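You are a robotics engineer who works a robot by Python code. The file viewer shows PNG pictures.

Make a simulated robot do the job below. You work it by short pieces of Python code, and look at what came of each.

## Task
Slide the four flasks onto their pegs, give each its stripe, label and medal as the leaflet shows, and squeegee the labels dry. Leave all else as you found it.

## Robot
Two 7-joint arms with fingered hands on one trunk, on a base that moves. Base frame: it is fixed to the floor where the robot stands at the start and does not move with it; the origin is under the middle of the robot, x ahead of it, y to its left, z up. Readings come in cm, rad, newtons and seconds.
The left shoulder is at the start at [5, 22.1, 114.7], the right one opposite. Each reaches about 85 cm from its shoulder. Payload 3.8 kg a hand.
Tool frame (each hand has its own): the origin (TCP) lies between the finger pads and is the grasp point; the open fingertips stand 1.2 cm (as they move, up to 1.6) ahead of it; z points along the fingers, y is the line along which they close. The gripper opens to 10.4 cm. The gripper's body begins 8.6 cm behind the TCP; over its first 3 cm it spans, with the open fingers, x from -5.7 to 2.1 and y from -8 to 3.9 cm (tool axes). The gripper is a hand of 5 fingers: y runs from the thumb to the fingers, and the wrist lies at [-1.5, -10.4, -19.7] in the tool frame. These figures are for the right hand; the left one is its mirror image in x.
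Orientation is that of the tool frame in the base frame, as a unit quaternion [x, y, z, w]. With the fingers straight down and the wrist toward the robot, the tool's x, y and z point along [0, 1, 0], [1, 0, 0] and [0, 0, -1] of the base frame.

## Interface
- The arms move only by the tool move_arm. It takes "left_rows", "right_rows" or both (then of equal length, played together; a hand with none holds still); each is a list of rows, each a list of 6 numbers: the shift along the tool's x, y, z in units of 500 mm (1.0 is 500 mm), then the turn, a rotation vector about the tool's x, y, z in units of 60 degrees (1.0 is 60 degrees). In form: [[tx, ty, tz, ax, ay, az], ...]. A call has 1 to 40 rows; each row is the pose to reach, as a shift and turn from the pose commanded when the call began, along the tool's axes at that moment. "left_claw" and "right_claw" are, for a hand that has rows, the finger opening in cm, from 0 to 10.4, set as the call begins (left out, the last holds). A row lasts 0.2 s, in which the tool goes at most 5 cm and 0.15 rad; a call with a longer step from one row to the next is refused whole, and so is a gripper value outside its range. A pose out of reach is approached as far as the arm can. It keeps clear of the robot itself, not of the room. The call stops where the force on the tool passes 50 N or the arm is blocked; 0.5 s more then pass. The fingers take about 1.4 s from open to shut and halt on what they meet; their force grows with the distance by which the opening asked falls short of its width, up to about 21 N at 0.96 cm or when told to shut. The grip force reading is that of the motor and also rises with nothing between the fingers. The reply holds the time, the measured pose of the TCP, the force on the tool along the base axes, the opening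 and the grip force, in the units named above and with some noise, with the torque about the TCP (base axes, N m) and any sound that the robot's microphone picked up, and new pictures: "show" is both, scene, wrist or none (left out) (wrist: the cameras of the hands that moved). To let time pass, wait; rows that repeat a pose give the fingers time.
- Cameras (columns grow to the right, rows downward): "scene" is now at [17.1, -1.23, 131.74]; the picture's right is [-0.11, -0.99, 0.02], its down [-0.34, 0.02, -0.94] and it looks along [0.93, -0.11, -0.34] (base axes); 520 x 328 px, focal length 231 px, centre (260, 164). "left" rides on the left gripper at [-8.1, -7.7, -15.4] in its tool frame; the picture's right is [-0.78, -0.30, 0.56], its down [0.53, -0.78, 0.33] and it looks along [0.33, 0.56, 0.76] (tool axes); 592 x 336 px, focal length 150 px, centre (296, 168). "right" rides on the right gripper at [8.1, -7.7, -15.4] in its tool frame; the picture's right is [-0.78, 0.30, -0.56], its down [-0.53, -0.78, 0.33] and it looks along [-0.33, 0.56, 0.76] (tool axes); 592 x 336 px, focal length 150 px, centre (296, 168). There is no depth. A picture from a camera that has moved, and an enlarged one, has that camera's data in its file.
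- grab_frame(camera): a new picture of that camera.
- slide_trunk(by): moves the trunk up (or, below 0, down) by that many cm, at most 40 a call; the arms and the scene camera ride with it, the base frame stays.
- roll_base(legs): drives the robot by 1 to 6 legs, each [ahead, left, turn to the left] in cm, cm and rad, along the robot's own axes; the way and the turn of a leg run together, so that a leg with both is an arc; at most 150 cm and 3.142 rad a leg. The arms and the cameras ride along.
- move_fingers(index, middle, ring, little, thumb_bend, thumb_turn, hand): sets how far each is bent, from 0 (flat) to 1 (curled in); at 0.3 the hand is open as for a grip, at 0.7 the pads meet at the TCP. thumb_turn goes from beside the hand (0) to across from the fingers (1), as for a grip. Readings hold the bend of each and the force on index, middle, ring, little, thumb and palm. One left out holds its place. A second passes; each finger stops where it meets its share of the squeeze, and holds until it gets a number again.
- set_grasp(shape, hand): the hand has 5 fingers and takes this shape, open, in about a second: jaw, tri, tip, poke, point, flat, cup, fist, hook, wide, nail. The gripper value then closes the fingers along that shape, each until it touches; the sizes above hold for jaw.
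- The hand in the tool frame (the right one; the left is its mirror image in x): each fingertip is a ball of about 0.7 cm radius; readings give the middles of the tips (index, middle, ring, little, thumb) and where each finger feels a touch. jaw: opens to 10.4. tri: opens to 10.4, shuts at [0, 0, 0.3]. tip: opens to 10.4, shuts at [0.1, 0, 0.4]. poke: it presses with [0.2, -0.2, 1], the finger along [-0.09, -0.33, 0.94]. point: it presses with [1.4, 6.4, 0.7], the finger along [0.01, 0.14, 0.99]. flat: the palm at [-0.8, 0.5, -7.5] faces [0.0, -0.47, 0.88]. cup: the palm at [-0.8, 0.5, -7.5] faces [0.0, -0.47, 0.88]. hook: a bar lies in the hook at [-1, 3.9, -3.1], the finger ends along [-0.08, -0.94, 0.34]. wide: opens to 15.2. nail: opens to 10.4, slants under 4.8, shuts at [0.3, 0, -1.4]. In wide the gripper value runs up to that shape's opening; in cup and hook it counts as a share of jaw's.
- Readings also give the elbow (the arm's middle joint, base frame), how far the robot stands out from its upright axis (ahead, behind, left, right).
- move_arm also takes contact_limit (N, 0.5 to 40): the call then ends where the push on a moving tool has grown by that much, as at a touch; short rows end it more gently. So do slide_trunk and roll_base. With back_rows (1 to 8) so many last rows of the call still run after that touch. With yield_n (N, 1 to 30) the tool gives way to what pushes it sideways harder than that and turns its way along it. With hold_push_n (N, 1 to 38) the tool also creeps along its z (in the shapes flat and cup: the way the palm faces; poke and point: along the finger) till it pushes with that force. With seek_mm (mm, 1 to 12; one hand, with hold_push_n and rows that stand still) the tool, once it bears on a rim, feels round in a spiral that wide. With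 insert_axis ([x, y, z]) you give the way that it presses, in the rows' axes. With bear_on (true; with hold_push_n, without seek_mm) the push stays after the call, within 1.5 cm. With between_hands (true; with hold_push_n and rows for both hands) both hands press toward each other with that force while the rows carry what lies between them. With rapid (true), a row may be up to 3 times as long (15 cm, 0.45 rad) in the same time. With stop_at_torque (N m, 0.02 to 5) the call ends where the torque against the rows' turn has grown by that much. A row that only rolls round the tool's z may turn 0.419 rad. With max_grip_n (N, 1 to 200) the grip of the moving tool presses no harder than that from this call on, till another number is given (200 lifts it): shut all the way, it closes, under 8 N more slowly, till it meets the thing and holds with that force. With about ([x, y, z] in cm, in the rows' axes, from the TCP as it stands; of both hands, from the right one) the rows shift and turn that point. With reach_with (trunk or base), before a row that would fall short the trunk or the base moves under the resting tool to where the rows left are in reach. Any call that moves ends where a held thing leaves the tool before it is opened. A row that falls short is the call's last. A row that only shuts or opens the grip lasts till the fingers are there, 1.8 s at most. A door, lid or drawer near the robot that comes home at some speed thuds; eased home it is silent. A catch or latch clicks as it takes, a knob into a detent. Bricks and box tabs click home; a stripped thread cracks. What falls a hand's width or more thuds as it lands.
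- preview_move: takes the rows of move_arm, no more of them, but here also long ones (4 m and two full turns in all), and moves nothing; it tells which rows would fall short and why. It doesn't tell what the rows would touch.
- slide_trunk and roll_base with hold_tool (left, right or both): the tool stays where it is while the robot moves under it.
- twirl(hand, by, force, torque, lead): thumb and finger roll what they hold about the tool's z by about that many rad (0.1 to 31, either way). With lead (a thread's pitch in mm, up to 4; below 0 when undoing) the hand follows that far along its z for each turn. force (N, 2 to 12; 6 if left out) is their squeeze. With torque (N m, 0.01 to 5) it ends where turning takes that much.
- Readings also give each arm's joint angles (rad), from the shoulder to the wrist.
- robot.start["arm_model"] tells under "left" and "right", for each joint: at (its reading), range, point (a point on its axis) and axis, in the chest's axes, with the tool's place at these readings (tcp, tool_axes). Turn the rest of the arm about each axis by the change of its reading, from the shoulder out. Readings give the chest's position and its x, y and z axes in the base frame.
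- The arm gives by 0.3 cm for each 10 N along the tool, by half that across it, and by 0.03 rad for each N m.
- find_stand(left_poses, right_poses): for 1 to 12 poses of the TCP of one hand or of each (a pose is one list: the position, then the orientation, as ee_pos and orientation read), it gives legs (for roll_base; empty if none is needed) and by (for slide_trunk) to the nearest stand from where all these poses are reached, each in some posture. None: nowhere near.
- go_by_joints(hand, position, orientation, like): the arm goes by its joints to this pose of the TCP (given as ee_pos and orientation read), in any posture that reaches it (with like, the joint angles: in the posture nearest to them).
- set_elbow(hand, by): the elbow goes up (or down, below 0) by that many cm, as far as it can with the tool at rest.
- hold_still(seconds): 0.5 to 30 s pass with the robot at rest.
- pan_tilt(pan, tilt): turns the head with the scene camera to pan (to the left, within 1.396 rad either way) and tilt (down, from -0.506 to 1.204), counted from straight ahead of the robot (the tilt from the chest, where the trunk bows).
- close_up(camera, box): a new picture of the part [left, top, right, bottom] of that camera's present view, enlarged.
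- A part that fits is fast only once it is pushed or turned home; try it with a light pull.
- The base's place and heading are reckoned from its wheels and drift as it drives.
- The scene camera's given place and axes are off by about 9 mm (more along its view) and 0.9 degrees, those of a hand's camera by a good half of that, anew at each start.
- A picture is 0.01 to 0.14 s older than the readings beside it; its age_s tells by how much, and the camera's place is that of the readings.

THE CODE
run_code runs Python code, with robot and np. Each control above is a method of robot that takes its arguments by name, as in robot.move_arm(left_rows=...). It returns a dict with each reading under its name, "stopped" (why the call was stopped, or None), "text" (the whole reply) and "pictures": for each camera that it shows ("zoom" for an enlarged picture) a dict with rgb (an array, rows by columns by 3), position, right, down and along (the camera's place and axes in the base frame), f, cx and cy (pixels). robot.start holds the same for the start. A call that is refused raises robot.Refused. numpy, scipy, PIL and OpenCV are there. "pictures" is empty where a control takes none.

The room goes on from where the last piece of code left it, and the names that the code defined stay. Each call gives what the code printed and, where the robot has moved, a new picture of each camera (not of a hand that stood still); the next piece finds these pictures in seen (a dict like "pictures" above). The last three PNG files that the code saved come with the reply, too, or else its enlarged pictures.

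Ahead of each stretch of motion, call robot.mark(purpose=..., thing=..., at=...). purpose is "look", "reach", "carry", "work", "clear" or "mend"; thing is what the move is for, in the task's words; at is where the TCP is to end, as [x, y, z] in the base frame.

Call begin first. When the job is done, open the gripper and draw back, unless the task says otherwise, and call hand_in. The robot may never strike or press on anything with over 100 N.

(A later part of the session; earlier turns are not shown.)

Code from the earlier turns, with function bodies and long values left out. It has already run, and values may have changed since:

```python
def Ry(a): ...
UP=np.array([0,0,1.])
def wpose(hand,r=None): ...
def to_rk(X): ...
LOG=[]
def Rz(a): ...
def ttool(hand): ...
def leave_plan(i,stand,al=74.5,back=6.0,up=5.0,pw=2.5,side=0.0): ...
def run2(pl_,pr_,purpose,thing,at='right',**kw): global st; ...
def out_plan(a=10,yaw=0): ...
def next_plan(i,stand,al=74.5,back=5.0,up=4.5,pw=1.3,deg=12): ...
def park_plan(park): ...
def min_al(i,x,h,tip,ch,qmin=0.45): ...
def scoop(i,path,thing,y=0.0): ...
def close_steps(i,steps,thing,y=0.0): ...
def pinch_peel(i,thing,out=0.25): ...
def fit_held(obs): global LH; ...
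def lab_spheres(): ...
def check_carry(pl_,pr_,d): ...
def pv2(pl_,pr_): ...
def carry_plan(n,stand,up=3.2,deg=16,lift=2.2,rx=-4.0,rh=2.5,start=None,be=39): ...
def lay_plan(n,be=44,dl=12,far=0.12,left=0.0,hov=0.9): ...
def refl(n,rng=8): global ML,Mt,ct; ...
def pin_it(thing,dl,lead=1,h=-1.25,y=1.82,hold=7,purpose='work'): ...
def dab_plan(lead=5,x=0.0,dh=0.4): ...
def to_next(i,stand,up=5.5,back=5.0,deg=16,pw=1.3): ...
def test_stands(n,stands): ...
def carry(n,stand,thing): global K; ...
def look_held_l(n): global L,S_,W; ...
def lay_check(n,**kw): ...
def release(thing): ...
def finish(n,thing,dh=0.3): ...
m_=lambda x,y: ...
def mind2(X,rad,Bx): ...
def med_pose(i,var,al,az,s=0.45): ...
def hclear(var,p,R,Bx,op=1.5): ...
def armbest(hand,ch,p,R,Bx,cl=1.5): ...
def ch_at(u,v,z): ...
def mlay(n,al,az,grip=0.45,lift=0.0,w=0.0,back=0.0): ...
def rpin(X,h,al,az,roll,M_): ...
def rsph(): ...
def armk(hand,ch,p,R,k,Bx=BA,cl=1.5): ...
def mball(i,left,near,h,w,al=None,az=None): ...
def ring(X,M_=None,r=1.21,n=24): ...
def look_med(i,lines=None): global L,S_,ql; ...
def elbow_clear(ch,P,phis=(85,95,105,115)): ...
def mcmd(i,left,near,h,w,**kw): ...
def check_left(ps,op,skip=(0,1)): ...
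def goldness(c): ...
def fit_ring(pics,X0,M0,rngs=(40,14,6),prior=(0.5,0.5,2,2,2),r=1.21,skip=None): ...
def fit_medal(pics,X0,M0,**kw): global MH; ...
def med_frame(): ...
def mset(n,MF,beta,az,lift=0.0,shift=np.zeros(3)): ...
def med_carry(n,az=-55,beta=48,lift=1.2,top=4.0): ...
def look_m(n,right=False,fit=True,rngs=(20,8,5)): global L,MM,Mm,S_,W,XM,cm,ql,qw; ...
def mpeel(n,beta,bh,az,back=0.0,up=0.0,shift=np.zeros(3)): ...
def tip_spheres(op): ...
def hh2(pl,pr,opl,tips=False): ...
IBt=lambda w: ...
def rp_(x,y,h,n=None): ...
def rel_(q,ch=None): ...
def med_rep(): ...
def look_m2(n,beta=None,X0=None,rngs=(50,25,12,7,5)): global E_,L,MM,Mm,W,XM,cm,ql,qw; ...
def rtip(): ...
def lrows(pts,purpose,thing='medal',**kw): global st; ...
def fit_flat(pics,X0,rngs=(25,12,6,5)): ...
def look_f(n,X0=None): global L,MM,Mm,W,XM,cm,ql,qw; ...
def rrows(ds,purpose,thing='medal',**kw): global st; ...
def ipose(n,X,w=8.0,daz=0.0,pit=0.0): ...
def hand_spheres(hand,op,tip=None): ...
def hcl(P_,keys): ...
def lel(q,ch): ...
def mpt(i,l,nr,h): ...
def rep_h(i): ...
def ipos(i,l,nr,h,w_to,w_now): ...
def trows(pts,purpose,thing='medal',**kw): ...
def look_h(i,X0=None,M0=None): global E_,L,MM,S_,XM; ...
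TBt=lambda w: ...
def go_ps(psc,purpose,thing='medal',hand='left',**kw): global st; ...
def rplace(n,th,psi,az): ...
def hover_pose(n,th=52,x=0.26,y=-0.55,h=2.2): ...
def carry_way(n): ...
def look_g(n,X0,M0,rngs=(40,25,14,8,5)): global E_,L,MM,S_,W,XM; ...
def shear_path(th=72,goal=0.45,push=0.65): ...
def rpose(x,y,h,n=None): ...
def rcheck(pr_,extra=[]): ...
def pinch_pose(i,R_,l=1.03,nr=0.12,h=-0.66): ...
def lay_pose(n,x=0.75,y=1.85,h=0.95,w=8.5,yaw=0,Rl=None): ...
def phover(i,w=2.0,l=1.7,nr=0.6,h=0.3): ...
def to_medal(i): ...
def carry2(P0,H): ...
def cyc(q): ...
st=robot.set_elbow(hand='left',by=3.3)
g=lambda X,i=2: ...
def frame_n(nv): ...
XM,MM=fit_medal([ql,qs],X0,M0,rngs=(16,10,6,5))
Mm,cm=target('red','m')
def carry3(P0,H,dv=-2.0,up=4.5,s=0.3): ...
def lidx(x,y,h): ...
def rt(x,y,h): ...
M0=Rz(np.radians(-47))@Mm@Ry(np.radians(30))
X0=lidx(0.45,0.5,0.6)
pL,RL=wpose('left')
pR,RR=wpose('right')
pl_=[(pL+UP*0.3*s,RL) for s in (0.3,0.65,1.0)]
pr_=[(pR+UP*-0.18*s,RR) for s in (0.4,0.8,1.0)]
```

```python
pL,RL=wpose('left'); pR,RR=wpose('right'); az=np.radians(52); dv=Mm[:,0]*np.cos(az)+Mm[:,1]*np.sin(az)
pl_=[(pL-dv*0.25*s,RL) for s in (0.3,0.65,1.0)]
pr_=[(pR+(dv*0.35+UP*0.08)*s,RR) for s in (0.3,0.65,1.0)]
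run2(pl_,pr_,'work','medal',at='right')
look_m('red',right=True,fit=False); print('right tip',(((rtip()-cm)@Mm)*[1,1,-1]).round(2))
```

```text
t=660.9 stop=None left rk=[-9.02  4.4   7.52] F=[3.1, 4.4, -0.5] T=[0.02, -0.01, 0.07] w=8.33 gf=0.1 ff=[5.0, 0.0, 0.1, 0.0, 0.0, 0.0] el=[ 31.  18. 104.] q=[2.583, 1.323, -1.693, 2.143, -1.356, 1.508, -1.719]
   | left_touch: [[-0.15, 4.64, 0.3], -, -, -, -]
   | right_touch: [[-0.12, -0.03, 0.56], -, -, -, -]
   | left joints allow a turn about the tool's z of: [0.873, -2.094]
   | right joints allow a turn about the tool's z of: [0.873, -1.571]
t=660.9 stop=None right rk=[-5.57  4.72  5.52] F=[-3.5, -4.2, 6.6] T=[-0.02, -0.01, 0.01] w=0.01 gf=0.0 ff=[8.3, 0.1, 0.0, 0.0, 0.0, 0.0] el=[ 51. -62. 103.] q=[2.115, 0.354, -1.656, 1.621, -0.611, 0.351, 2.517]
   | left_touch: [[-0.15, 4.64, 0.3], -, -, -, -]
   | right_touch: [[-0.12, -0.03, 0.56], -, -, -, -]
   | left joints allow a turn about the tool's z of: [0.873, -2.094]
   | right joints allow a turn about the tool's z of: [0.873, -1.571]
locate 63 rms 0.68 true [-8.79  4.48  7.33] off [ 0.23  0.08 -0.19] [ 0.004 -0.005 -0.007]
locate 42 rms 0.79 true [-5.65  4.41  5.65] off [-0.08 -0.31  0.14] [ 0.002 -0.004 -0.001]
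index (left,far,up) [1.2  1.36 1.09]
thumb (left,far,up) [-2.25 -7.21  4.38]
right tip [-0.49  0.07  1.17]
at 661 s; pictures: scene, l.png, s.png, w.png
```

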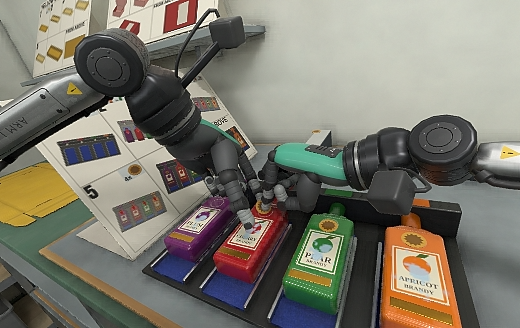

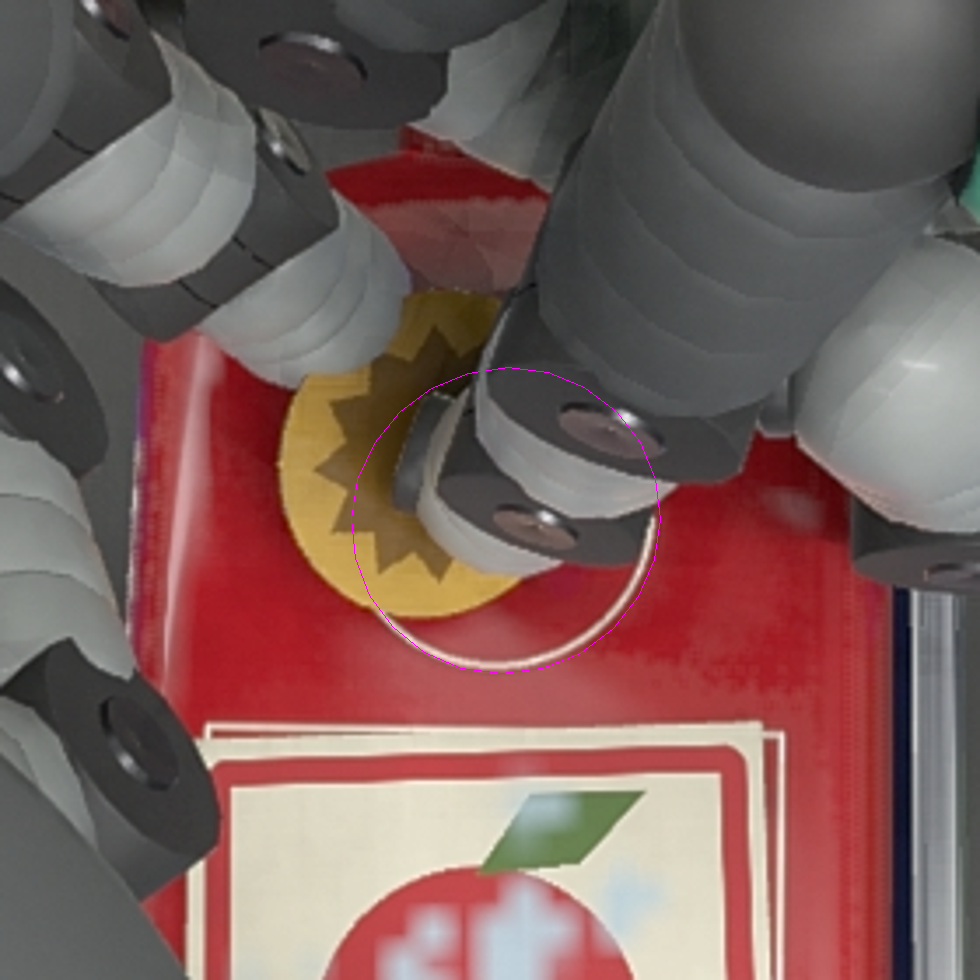

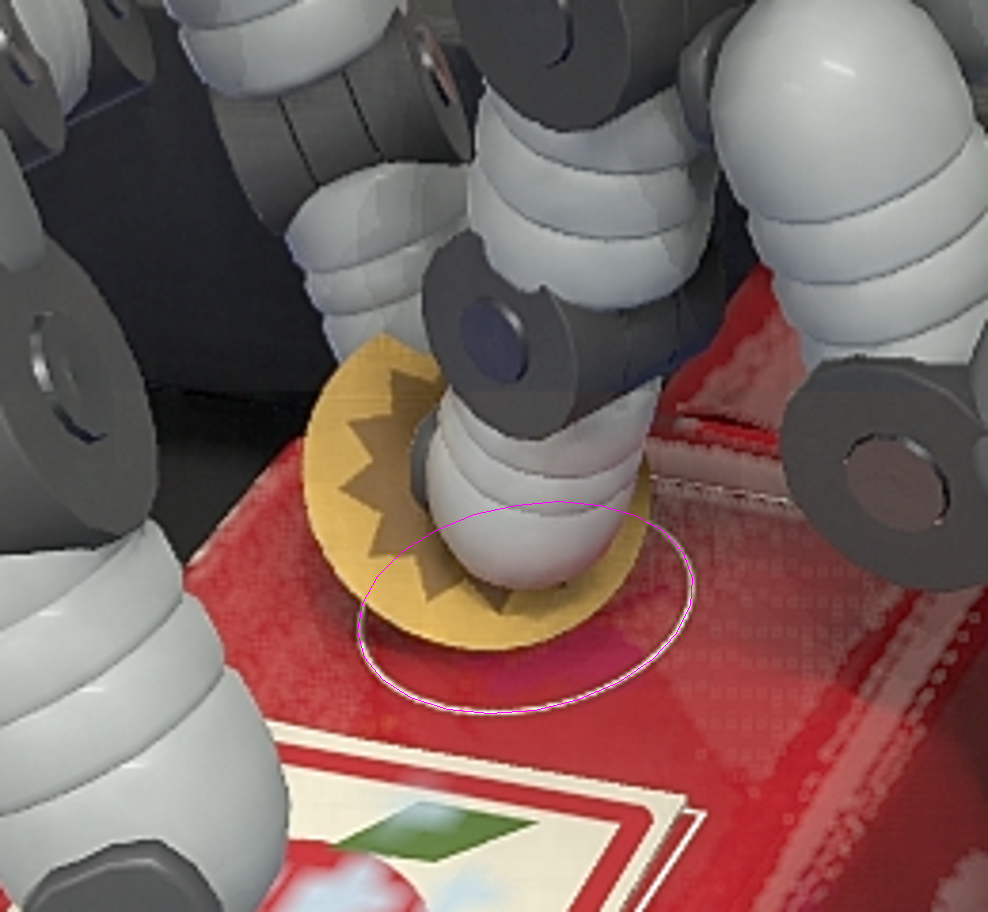

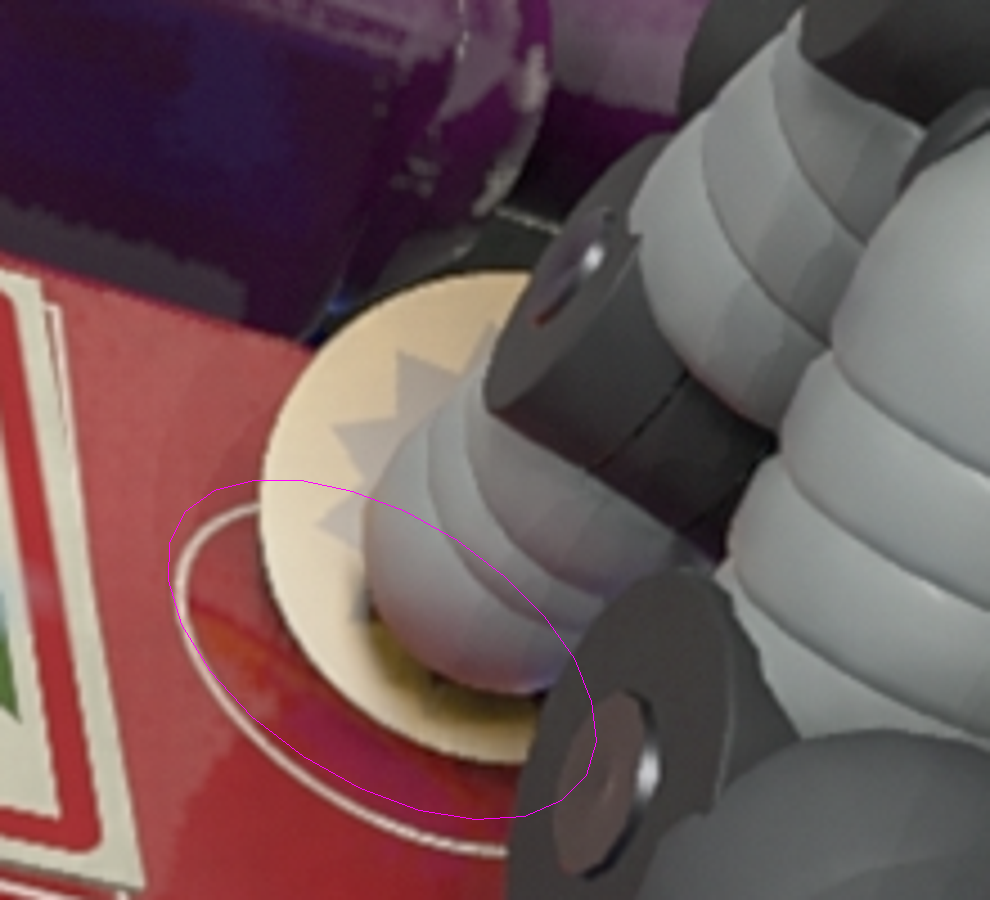

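```python
pL,RL=wpose('left'); pR,RR=wpose('right')
W3=lambda x,y,h:Mm[:,0]*x+Mm[:,1]*y+UP*h
# right commanded now about (0.23,0.36,0.88); left index free about (0.9,1.19,1.08)
pr_=[(pR+W3(*a),RR) for a in ((-0.15,-0.2,0.25),(-0.3,-0.4,0.6),(-0.45,-0.62,0.8),(-0.5,-0.7,0.8),(-0.5,-0.7,0.75))]
pl_=[(pL+W3(*a),RL) for a in ((0.03,0.04,-0.05),(0.03,0.04,-0.12),(-0.1,-0.1,-0.2),(-0.25,-0.24,-0.24),(-0.32,-0.3,-0.25))]
run2(pl_,pr_,'mend','medal',at='right')
M0=Rz(np.radians(-50))@Mm@Ry(np.radians(34)); X0=lidx(0.0,0.0,0.68)
look_g('red',X0,M0,rngs=(40,25,14,8,5)); print('right tip',(((rtip()-cm)@Mm)*[1,1,-1]).round(2))
```

```text
t=662.5 stop=None left rk=[-9.54  3.97  7.31] F=[0.2, 0.0, 0.8] T=[0.01, 0.03, 0.03] w=8.35 gf=0.1 ff=[0.6, 0.0, 0.0, 0.0, 0.1, 0.0] el=[ 31.  18. 104.] q=[2.583, 1.325, -1.689, 2.164, -1.356, 1.506, -1.702]
   | left_touch: [[-0.26, 4.32, -0.04], -, -, -, -]
   | right_touch: [[-0.41, 0.64, 0.92], -, -, -, -]
   | left joints allow a turn about the tool's z of: [0.873, -2.269]
   | right joints allow a turn about the tool's z of: [0.873, -1.745]
t=662.5 stop=None right rk=[-6.03  4.24  5.97] F=[-0.1, -0.1, 0.9] T=[0.01, 0.0, 0.03] w=0.01 gf=0.1 ff=[0.6, 0.0, 0.0, 0.1, 0.0, 0.0] el=[ 51. -62. 104.] q=[2.142, 0.374, -1.667, 1.653, -0.609, 0.34, 2.536]
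   | left_touch: [[-0.26, 4.32, -0.04], -, -, -, -]
   | right_touch: [[-0.41, 0.64, 0.92], -, -, -, -]
   | left joints allow a turn about the tool's z of: [0.873, -2.269]
   | right joints allow a turn about the tool's z of: [0.873, -1.745]
locate 63 rms 0.67 true [-9.19  4.04  7.07] off [ 0.34  0.08 -0.23] [ 0.004 -0.003 -0.006]
locate 45 rms 0.61 true [-6.04  4.3   6.06] off [-0.01  0.07  0.09] [-0.    -0.003  0.001]
index (left,far,up) [0.71 0.7  0.88]
thumb (left,far,up) [-2.67 -7.61  4.13]
ring n [30, 23, 24] rms 0.38
centre in tool [0.28 3.84 0.34] normal in tool [ 0.603  0.797 -0.039] tilt 63.4 ball in medal frame [0.22 0.55 0.45]
low rim (left,far,up) [ 0.13 -0.28 -0.06] slope az 28.4 -> flat centre [1.19 0.29]
centre [ 0.61 -0.03  1.03]
right tip [ 0.01 -0.18  1.64]
at 663 s; pictures: scene, right, left, l.png, s.png, w.png
```

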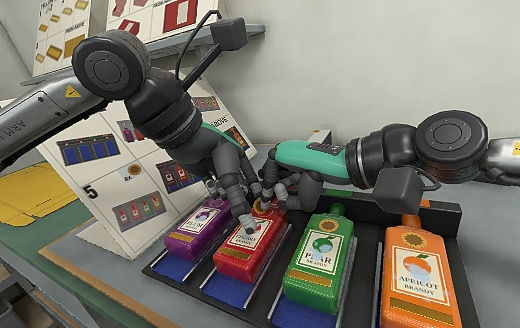

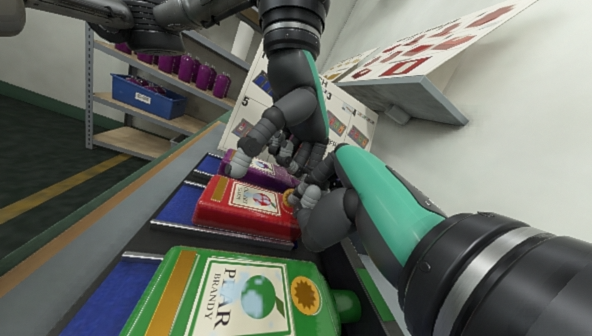

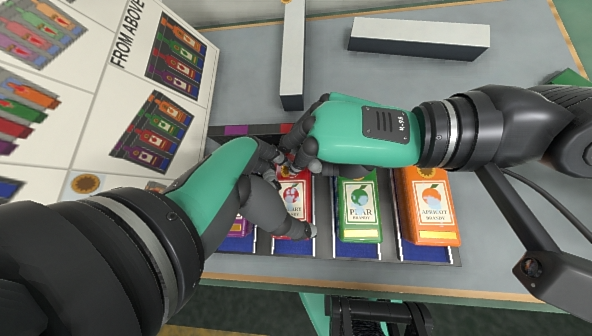

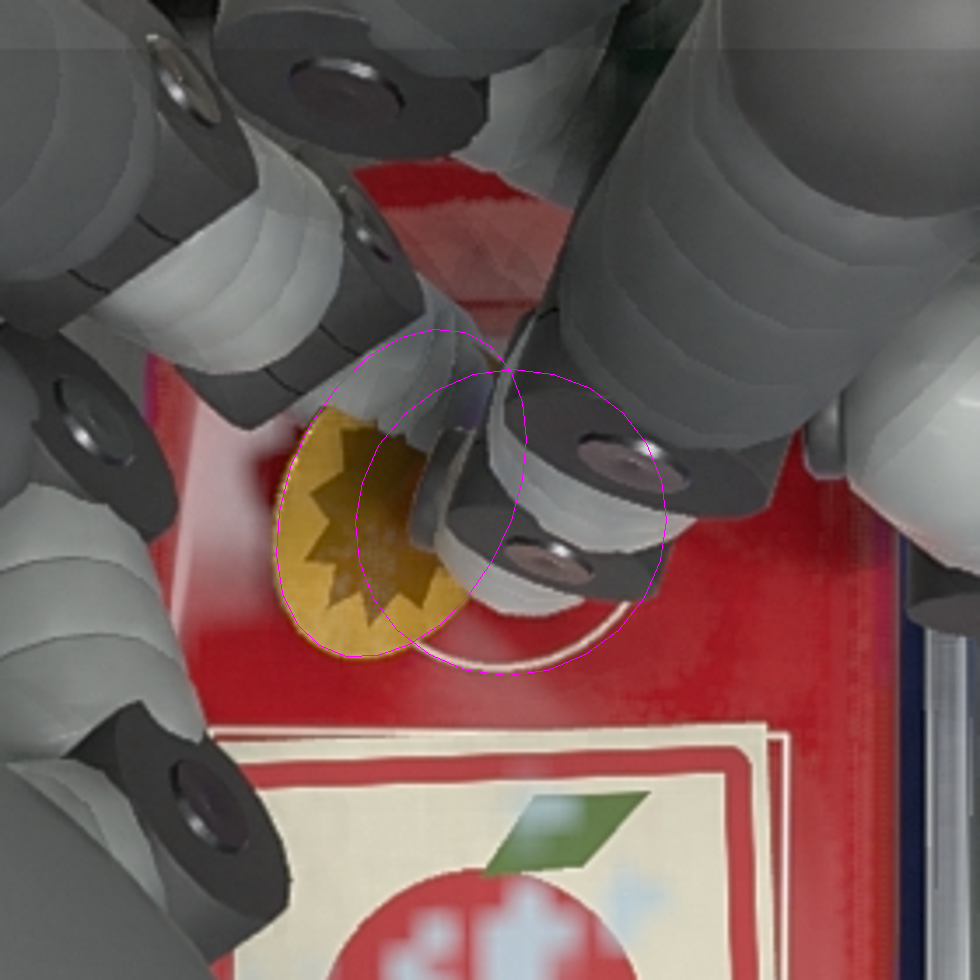

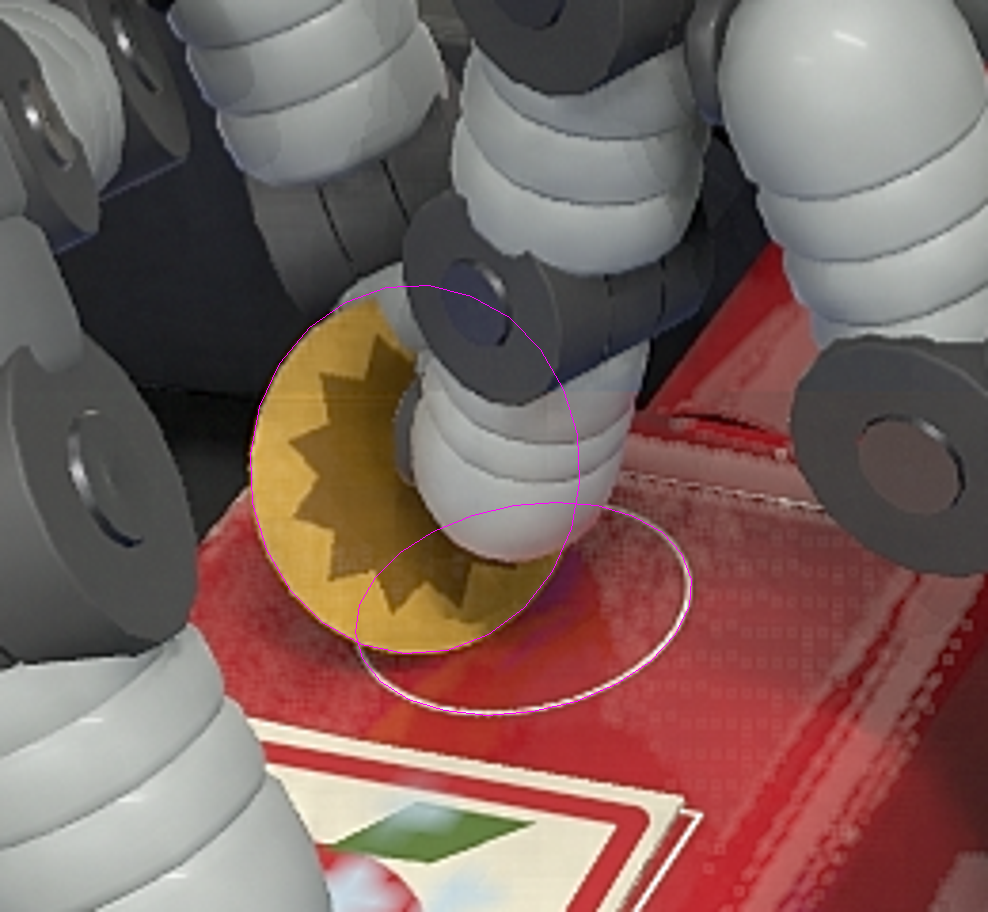

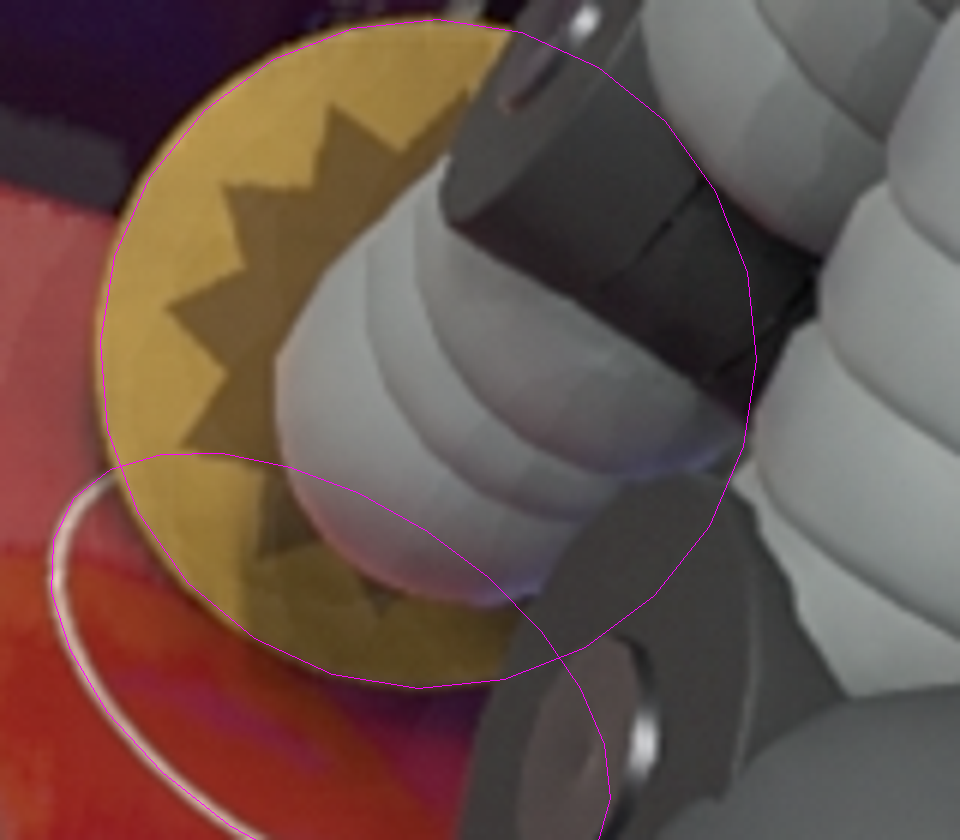

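```python
pL,RL=wpose('left'); pR,RR=wpose('right')
pr_=[(pR+W3(*a),RR) for a in ((-0.4,-0.25,0.15),(-1.0,-0.55,0.45),(-1.5,-0.75,0.7),(-1.7,-0.8,0.8))]
pl_=[(pL+W3(*a),RL) for a in ((0,0,0.1),(0.0,0.0,0.5),(-0.05,-0.05,1.0),(-0.1,-0.1,1.25))]
run2(pl_,pr_,'mend','medal',at='left')
look_g('red',XM+W3(-0.1,-0.1,1.0),MM,rngs=(50,25,14,8,5)); print('right tip',(((rtip()-cm)@Mm)*[1,1,-1]).round(2),st['left_fingertips'][0])
```

```text
t=664.5 stop=None left rk=[-9.6   3.83  8.55] F=[0.0, -0.1, 0.5] T=[0.03, 0.01, -0.01] w=8.44 gf=0.0 ff=[0.0, 0.0, 0.0, 0.0, 0.0, 0.0] el=[ 31.  17. 104.] q=[2.594, 1.304, -1.669, 2.14, -1.333, 1.531, -1.702]
   | left joints allow a turn about the tool's z of: [1.047, -2.094]
   | right joints allow a turn about the tool's z of: [0.873, -5.76]
t=664.5 stop=None right rk=[-6.9   2.66  6.75] F=[0.1, -0.4, 0.4] T=[-0.03, -0.02, 0.01] w=0.01 gf=0.0 ff=[0.1, 0.1, 0.0, 0.1, 0.0, 0.1] el=[ 51. -64. 104.] q=[2.169, 0.433, -1.674, 1.719, -0.602, 0.337, 2.55]
   | left joints allow a turn about the tool's z of: [1.047, -2.094]
   | right joints allow a turn about the tool's z of: [0.873, -5.76]
locate 71 rms 0.72 true [-9.26  3.86  8.31] off [ 0.34  0.02 -0.23] [ 0.007 -0.004 -0.006]
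locate 50 rms 0.66 true [-6.91  2.51  6.83] off [-0.01 -0.15  0.08] [ 0.001 -0.003 -0.002]
index (left,far,up) [0.55 0.76 2.14]
thumb (left,far,up) [-2.86 -7.69  5.36]
ring n [27, 11, 40] rms 0.5
centre in tool [0.03 4.21 0.93] normal in tool [ 0.36   0.911 -0.201] tilt 75.1 ball in medal frame [ 0.58 -0.05  0.56]
low rim (left,far,up) [-0.15  0.04  0.56] slope az 43.2 -> flat centre [0.73 0.87]
centre [0.07 0.25 1.73]
right tip [-2.23 -1.17  2.19] [-0.01, 4.95, 0.37]
at 666 s; pictures: scene, right, left, l.png, s.png, w.png
```

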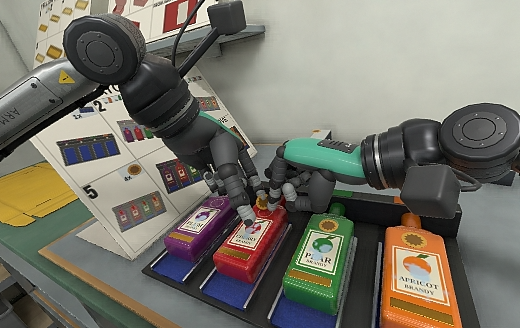

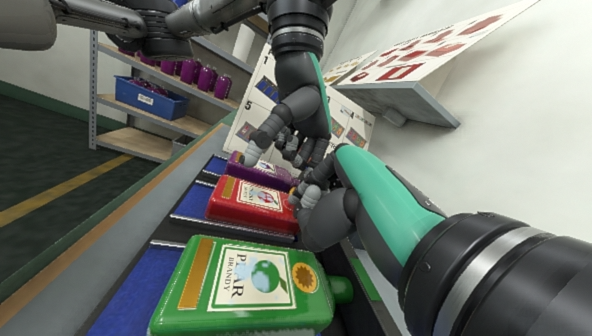

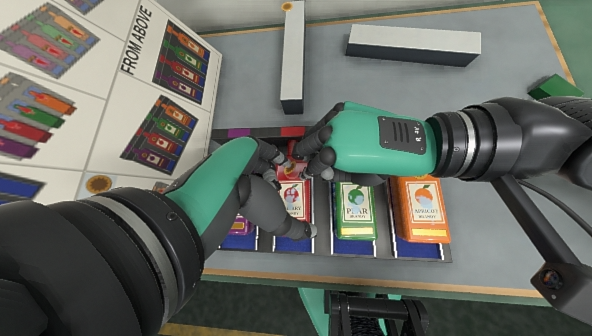

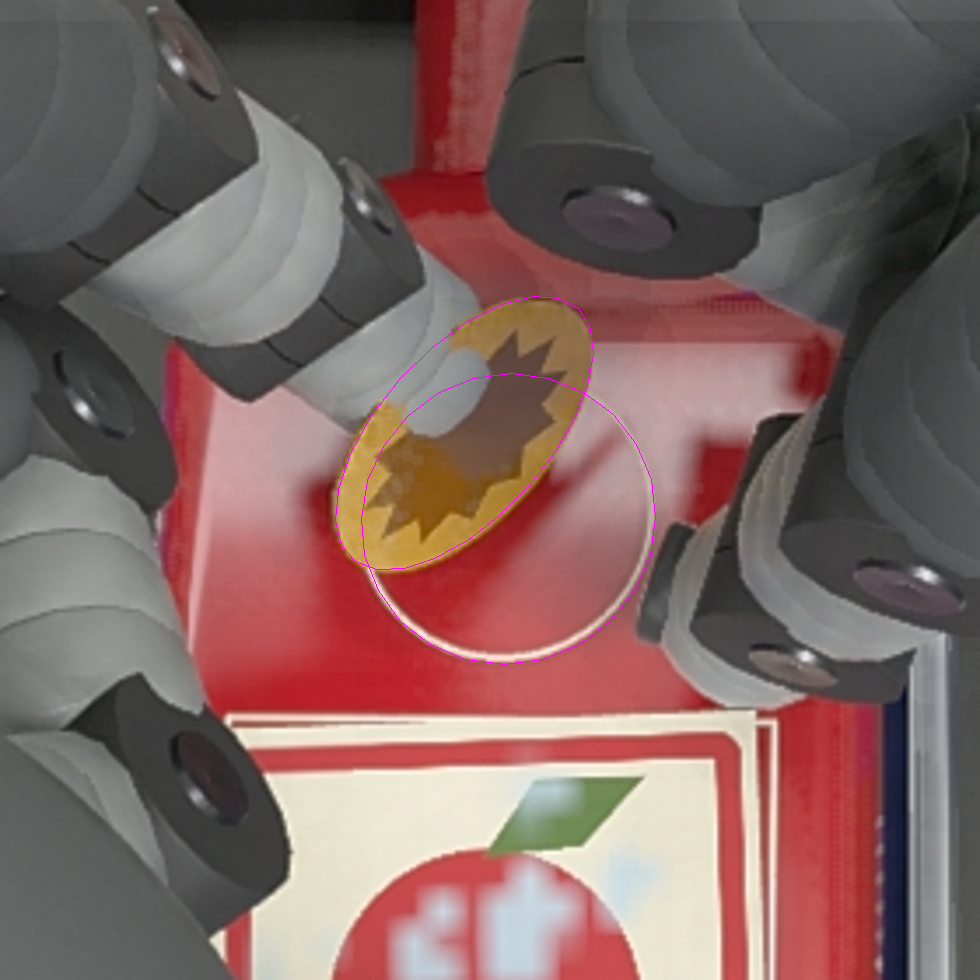

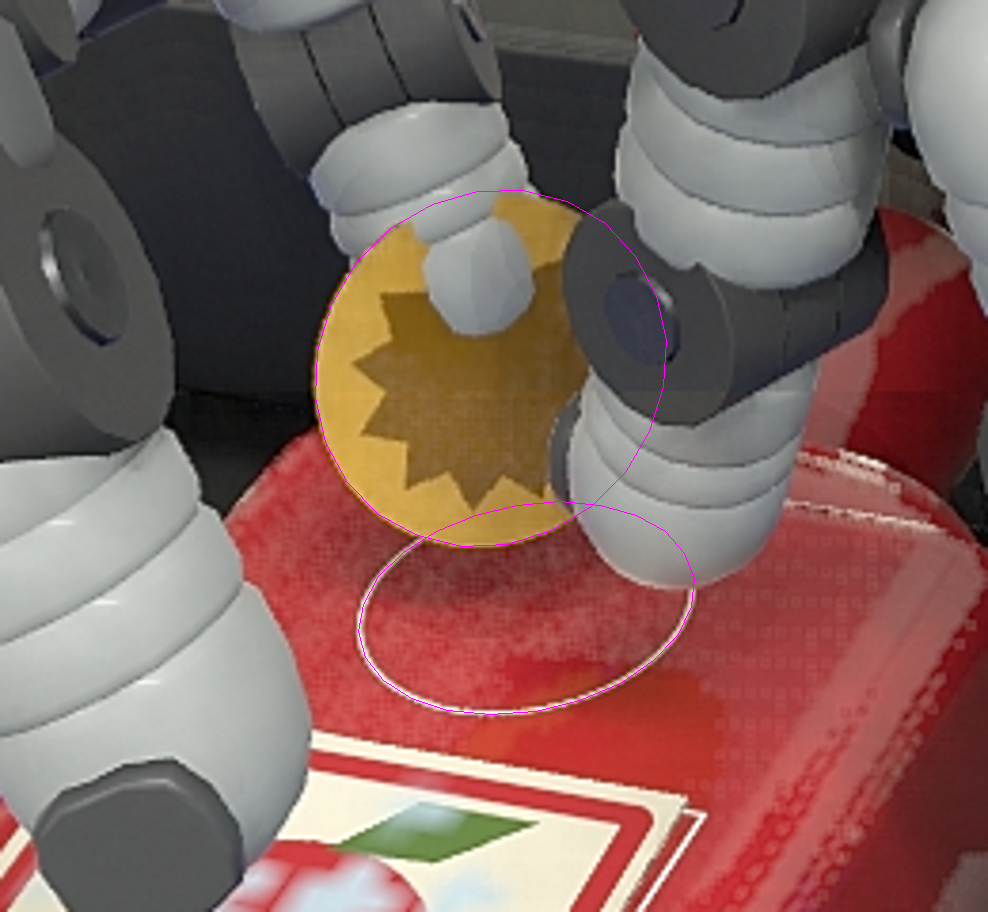

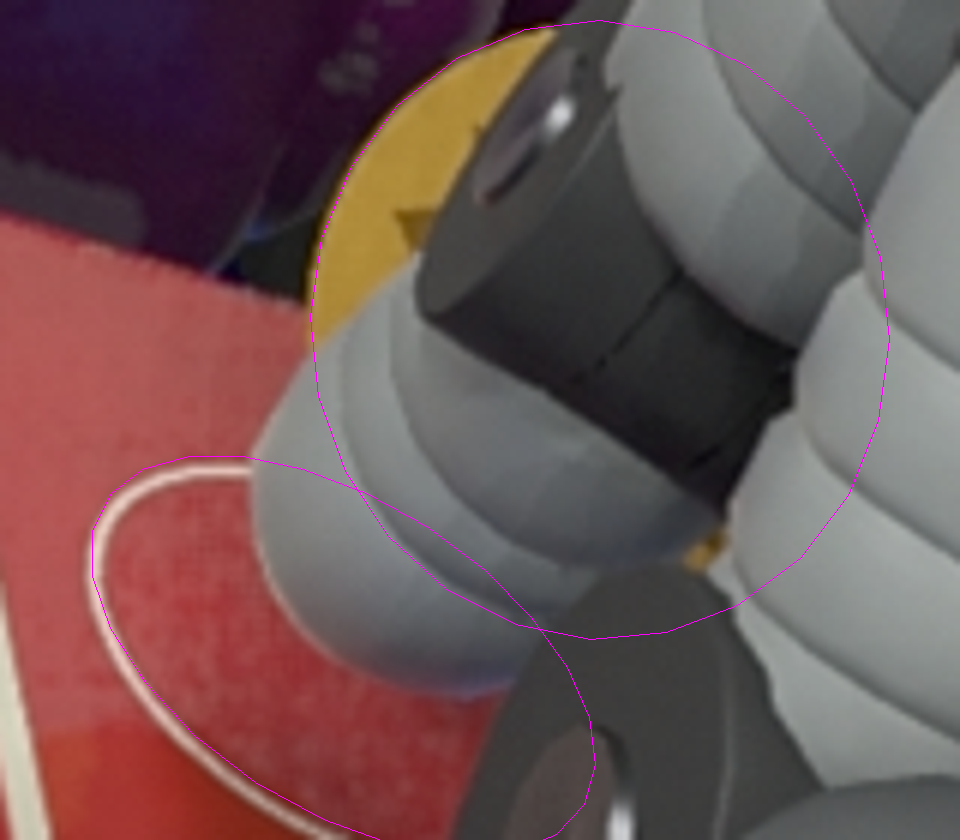

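```python
pL,RL=wpose('left'); pR,RR=wpose('right'); print(to_rk(pL),to_rk(pR))
lp=[(-0.25,-0.35,-0.05),(-0.55,-0.78,-0.25),(-0.66,-0.9,-0.55),(-0.42,-0.6,-0.75),(-0.15,-0.25,-0.97),(0.07,0.03,-1.17),(0.14,0.12,-1.25),(0.14,0.12,-1.25)]
pl_=[(pL+W3(*a),RL) for a in lp]
rt_=np.array([1.72,0.72,-0.5])
pr_=[(pR+W3(*(rt_*s)),RR) for s in (0,0,0,0.05,0.3,0.65,0.92,1.0)]
pLt,RLt=ttool('left'); pRt,RRt=ttool('right')
print([hh2((pLt+W3(*a),RLt),(pRt+b[0]-pR,RRt),8.5)[0] for a,b in zip(lp,pr_)])
run2(pl_,pr_,'carry','medal',at='left')
M0=Rz(np.radians(-47))@Mm@Ry(np.radians(36)); X0=lidx(-0.15,-0.15,0.72)
look_g('red',X0,M0,rngs=(40,25,14,8,5)); print('right tip',(((rtip()-cm)@Mm)*[1,1,-1]).round(2),st['left_fingertips'][0])
```

```text
[-9.605  3.834  8.545] [-6.899  2.658  6.749]
[2.14, 1.85, 1.72, 1.81, 1.63, 1.25, 0.87, 0.75]
t=667.5 stop=None left rk=[-9.33  3.89  7.32] F=[-0.2, -0.2, -0.4] T=[0.03, 0.08, -0.03] w=8.06 gf=0.1 ff=[0.5, 0.1, 0.0, 0.0, 0.0, 0.1] el=[ 31.  18. 104.] q=[2.564, 1.321, -1.672, 2.157, -1.358, 1.508, -1.705]
   | left_touch: [[-0.25, 4.49, -0.13], -, -, -, -]
   | left joints allow a turn about the tool's z of: [1.047, -2.269]
   | right joints allow a turn about the tool's z of: [0.873, -1.745]
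t=667.5 stop=None right rk=[-6.24  4.33  6.25] F=[-0.4, -0.5, 0.4] T=[0.01, 0.01, -0.04] w=0.01 gf=0.1 ff=[0.0, 0.0, 0.1, 0.0, 0.1, 0.1] el=[ 51. -62. 104.] q=[2.152, 0.375, -1.672, 1.658, -0.6, 0.337, 2.538]
   | left_touch: [[-0.25, 4.49, -0.13], -, -, -, -]
   | left joints allow a turn about the tool's z of: [1.047, -2.269]
   | right joints allow a turn about the tool's z of: [0.873, -1.745]
locate 67 rms 0.65 true [-9.06  4.03  7.13] off [ 0.27  0.14 -0.19] [ 0.004 -0.004 -0.006]
locate 46 rms 0.61 true [-6.19  4.33  6.26] off [ 0.05 -0.    0.01] [ 0.    -0.003  0.003]
index (left,far,up) [0.82 0.91 1.07]
thumb (left,far,up) [-2.69 -7.48  4.18]
ring n [35, 0, 17] rms 0.47
centre in tool [-0.21  3.72  0.68] normal in tool [0.608 0.755 0.246] tilt 46.9 ball in medal frame [0.83 0.06 0.74]
low rim (left,far,up) [-0.74 -0.21  0.12] slope az 27.9 -> flat centre [0.33 0.35]
centre [-0.01  0.17  1.  ]
right tip [-0.41 -0.46  1.62] [0.05, 4.9, 0.23]
at 668 s; pictures: scene, right, left, l.png, s.png, w.png
```

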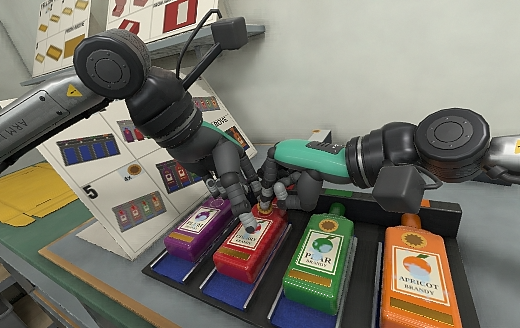

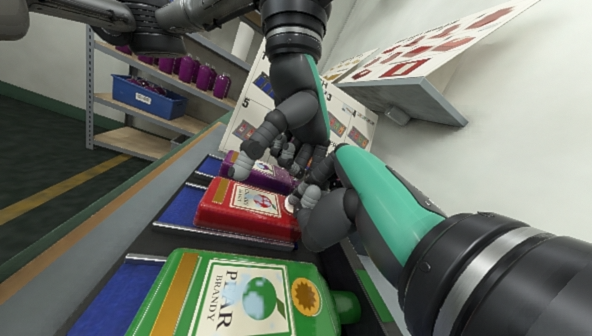

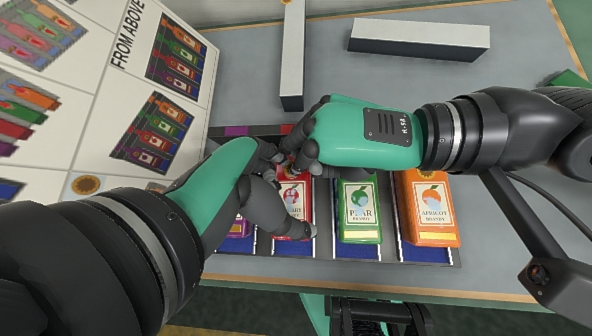

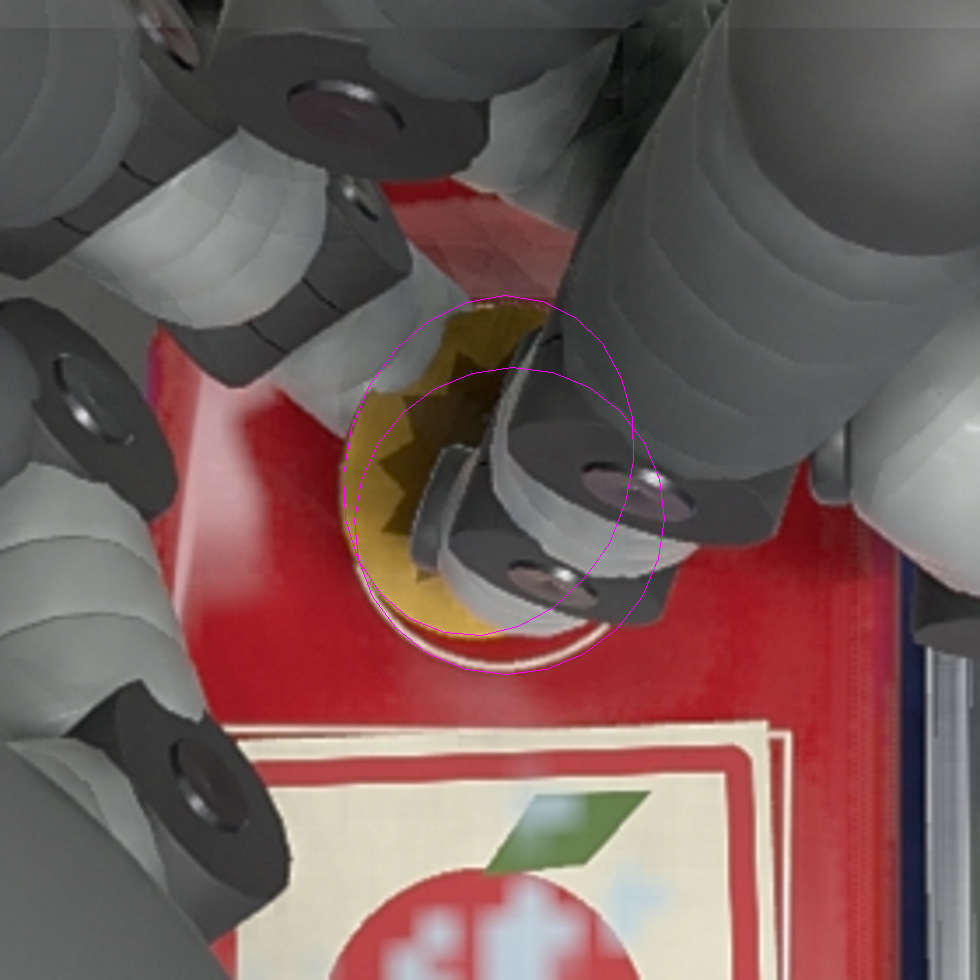

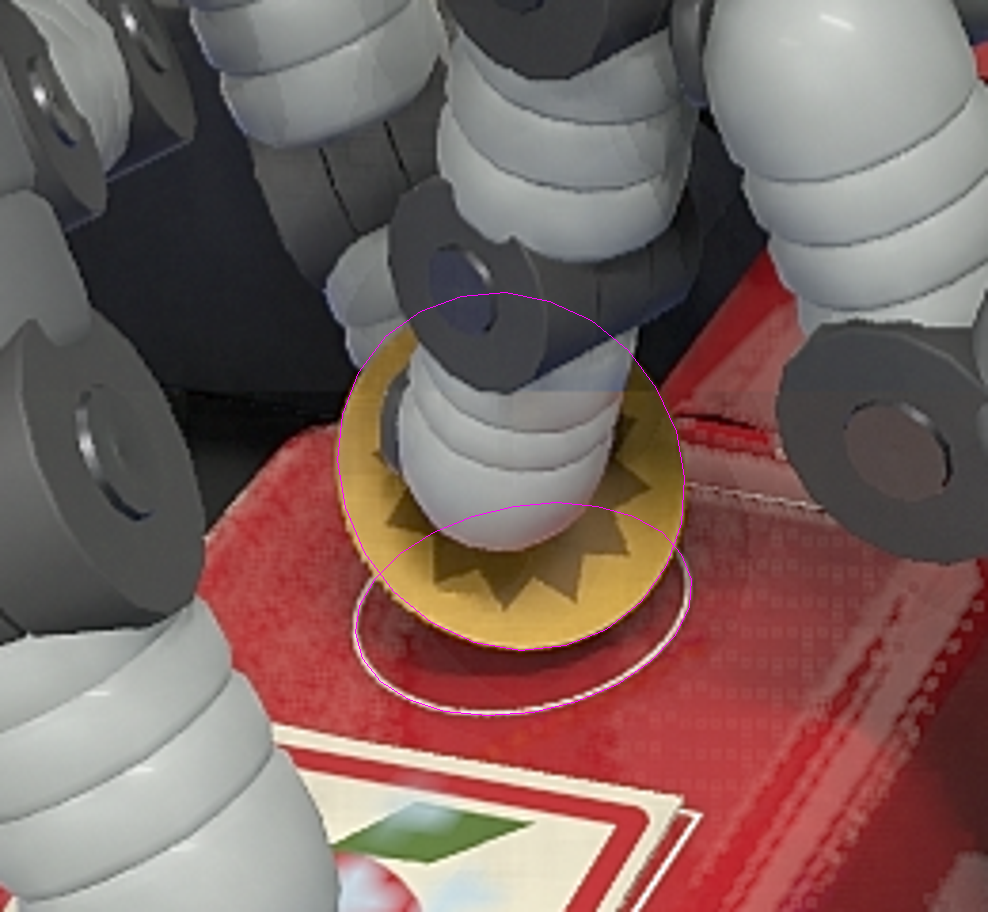

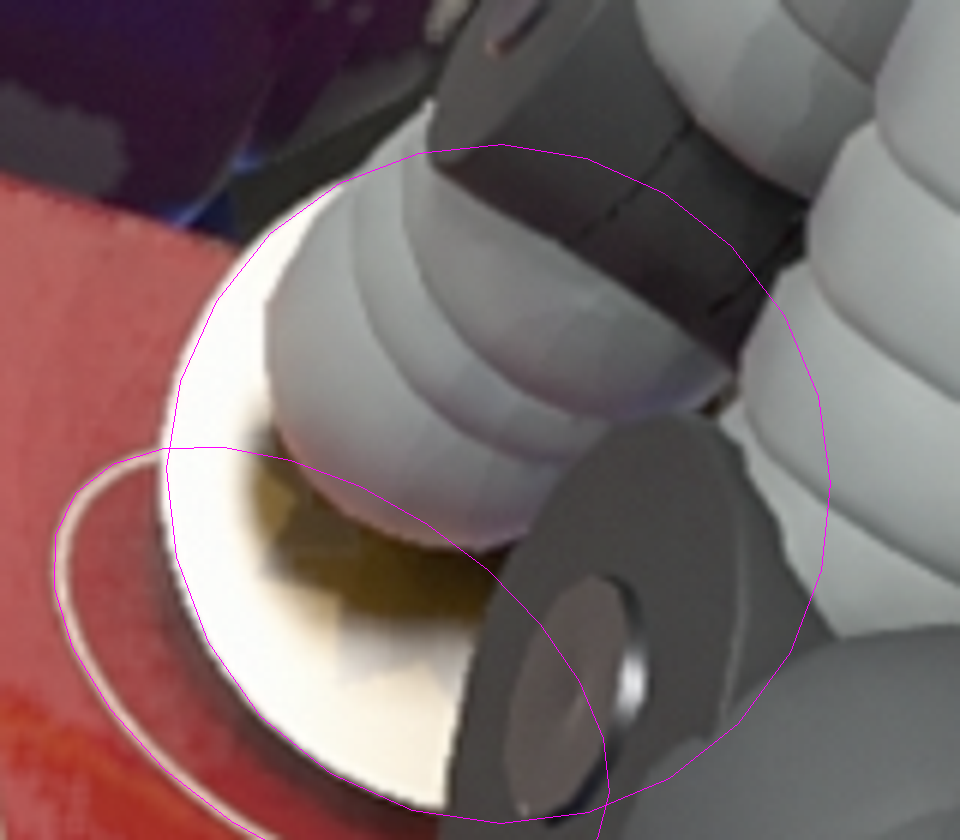

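```python
pL,RL=wpose('left'); pR,RR=wpose('right')
rp=[(0.05,0.15,-0.2),(0.12,0.33,-0.48),(0.15,0.4,-0.7),(0.15,0.4,-0.74),(0.15,0.4,-0.74),(0.15,0.4,-0.74),(0.15,0.4,-0.74)]
lp=[(0.0,0.0,-0.02),(0.05,0.04,-0.05),(0.2,0.16,-0.08),(0.45,0.35,-0.05),(0.75,0.58,0.05),(1.05,0.8,0.2),(1.3,0.95,0.35)]
run2([(pL+W3(*a),RL) for a in lp],[(pR+W3(*a),RR) for a in rp],'work','medal',at='left')
look_m('red',right=True,fit=False); print('right tip',(((rtip()-cm)@Mm)*[1,1,-1]).round(2))
```

```text
t=669.4 stop=None left rk=[-8.47  5.45  7.61] F=[-0.1, -0.2, 0.9] T=[-0.01, -0.01, 0.01] w=8.25 gf=0.1 ff=[0.4, 0.0, 0.0, 0.1, 0.0, 0.0] el=[ 31.  17. 104.] q=[2.555, 1.33, -1.667, 2.114, -1.36, 1.517, -1.756]
   | left_touch: [[-0.43, 4.37, -0.11], -, -, -, -]
   | left joints allow a turn about the tool's z of: [0.873, -1.92]
   | right joints allow a turn about the tool's z of: [0.873, -1.745]
t=669.4 stop=None right rk=[-5.61  4.58  5.6 ] F=[-0.3, -0.5, 0.2] T=[0.0, 0.0, -0.02] w=0.01 gf=0.0 ff=[0.0, 0.0, 0.0, 0.0, 0.0, 0.0] el=[ 51. -61. 103.] q=[2.128, 0.361, -1.667, 1.634, -0.602, 0.342, 2.517]
   | left_touch: [[-0.43, 4.37, -0.11], -, -, -, -]
   | left joints allow a turn about the tool's z of: [0.873, -1.92]
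   | right joints allow a turn about the tool's z of: [0.873, -1.745]
locate 75 rms 0.72 true [-8.22  5.36  7.46] off [ 0.25 -0.09 -0.15] [ 0.007 -0.002 -0.006]
locate 44 rms 0.75 true [-5.67  4.86  5.39] off [-0.06  0.28 -0.21] [ 0.002 -0.005 -0.005]
index (left,far,up) [2.04 1.75 1.27]
thumb (left,far,up) [-1.36 -6.65  4.51]
right tip [0.36 0.17 0.9 ]
at 669 s; pictures: scene, right, left, l.png, s.png, w.png
```

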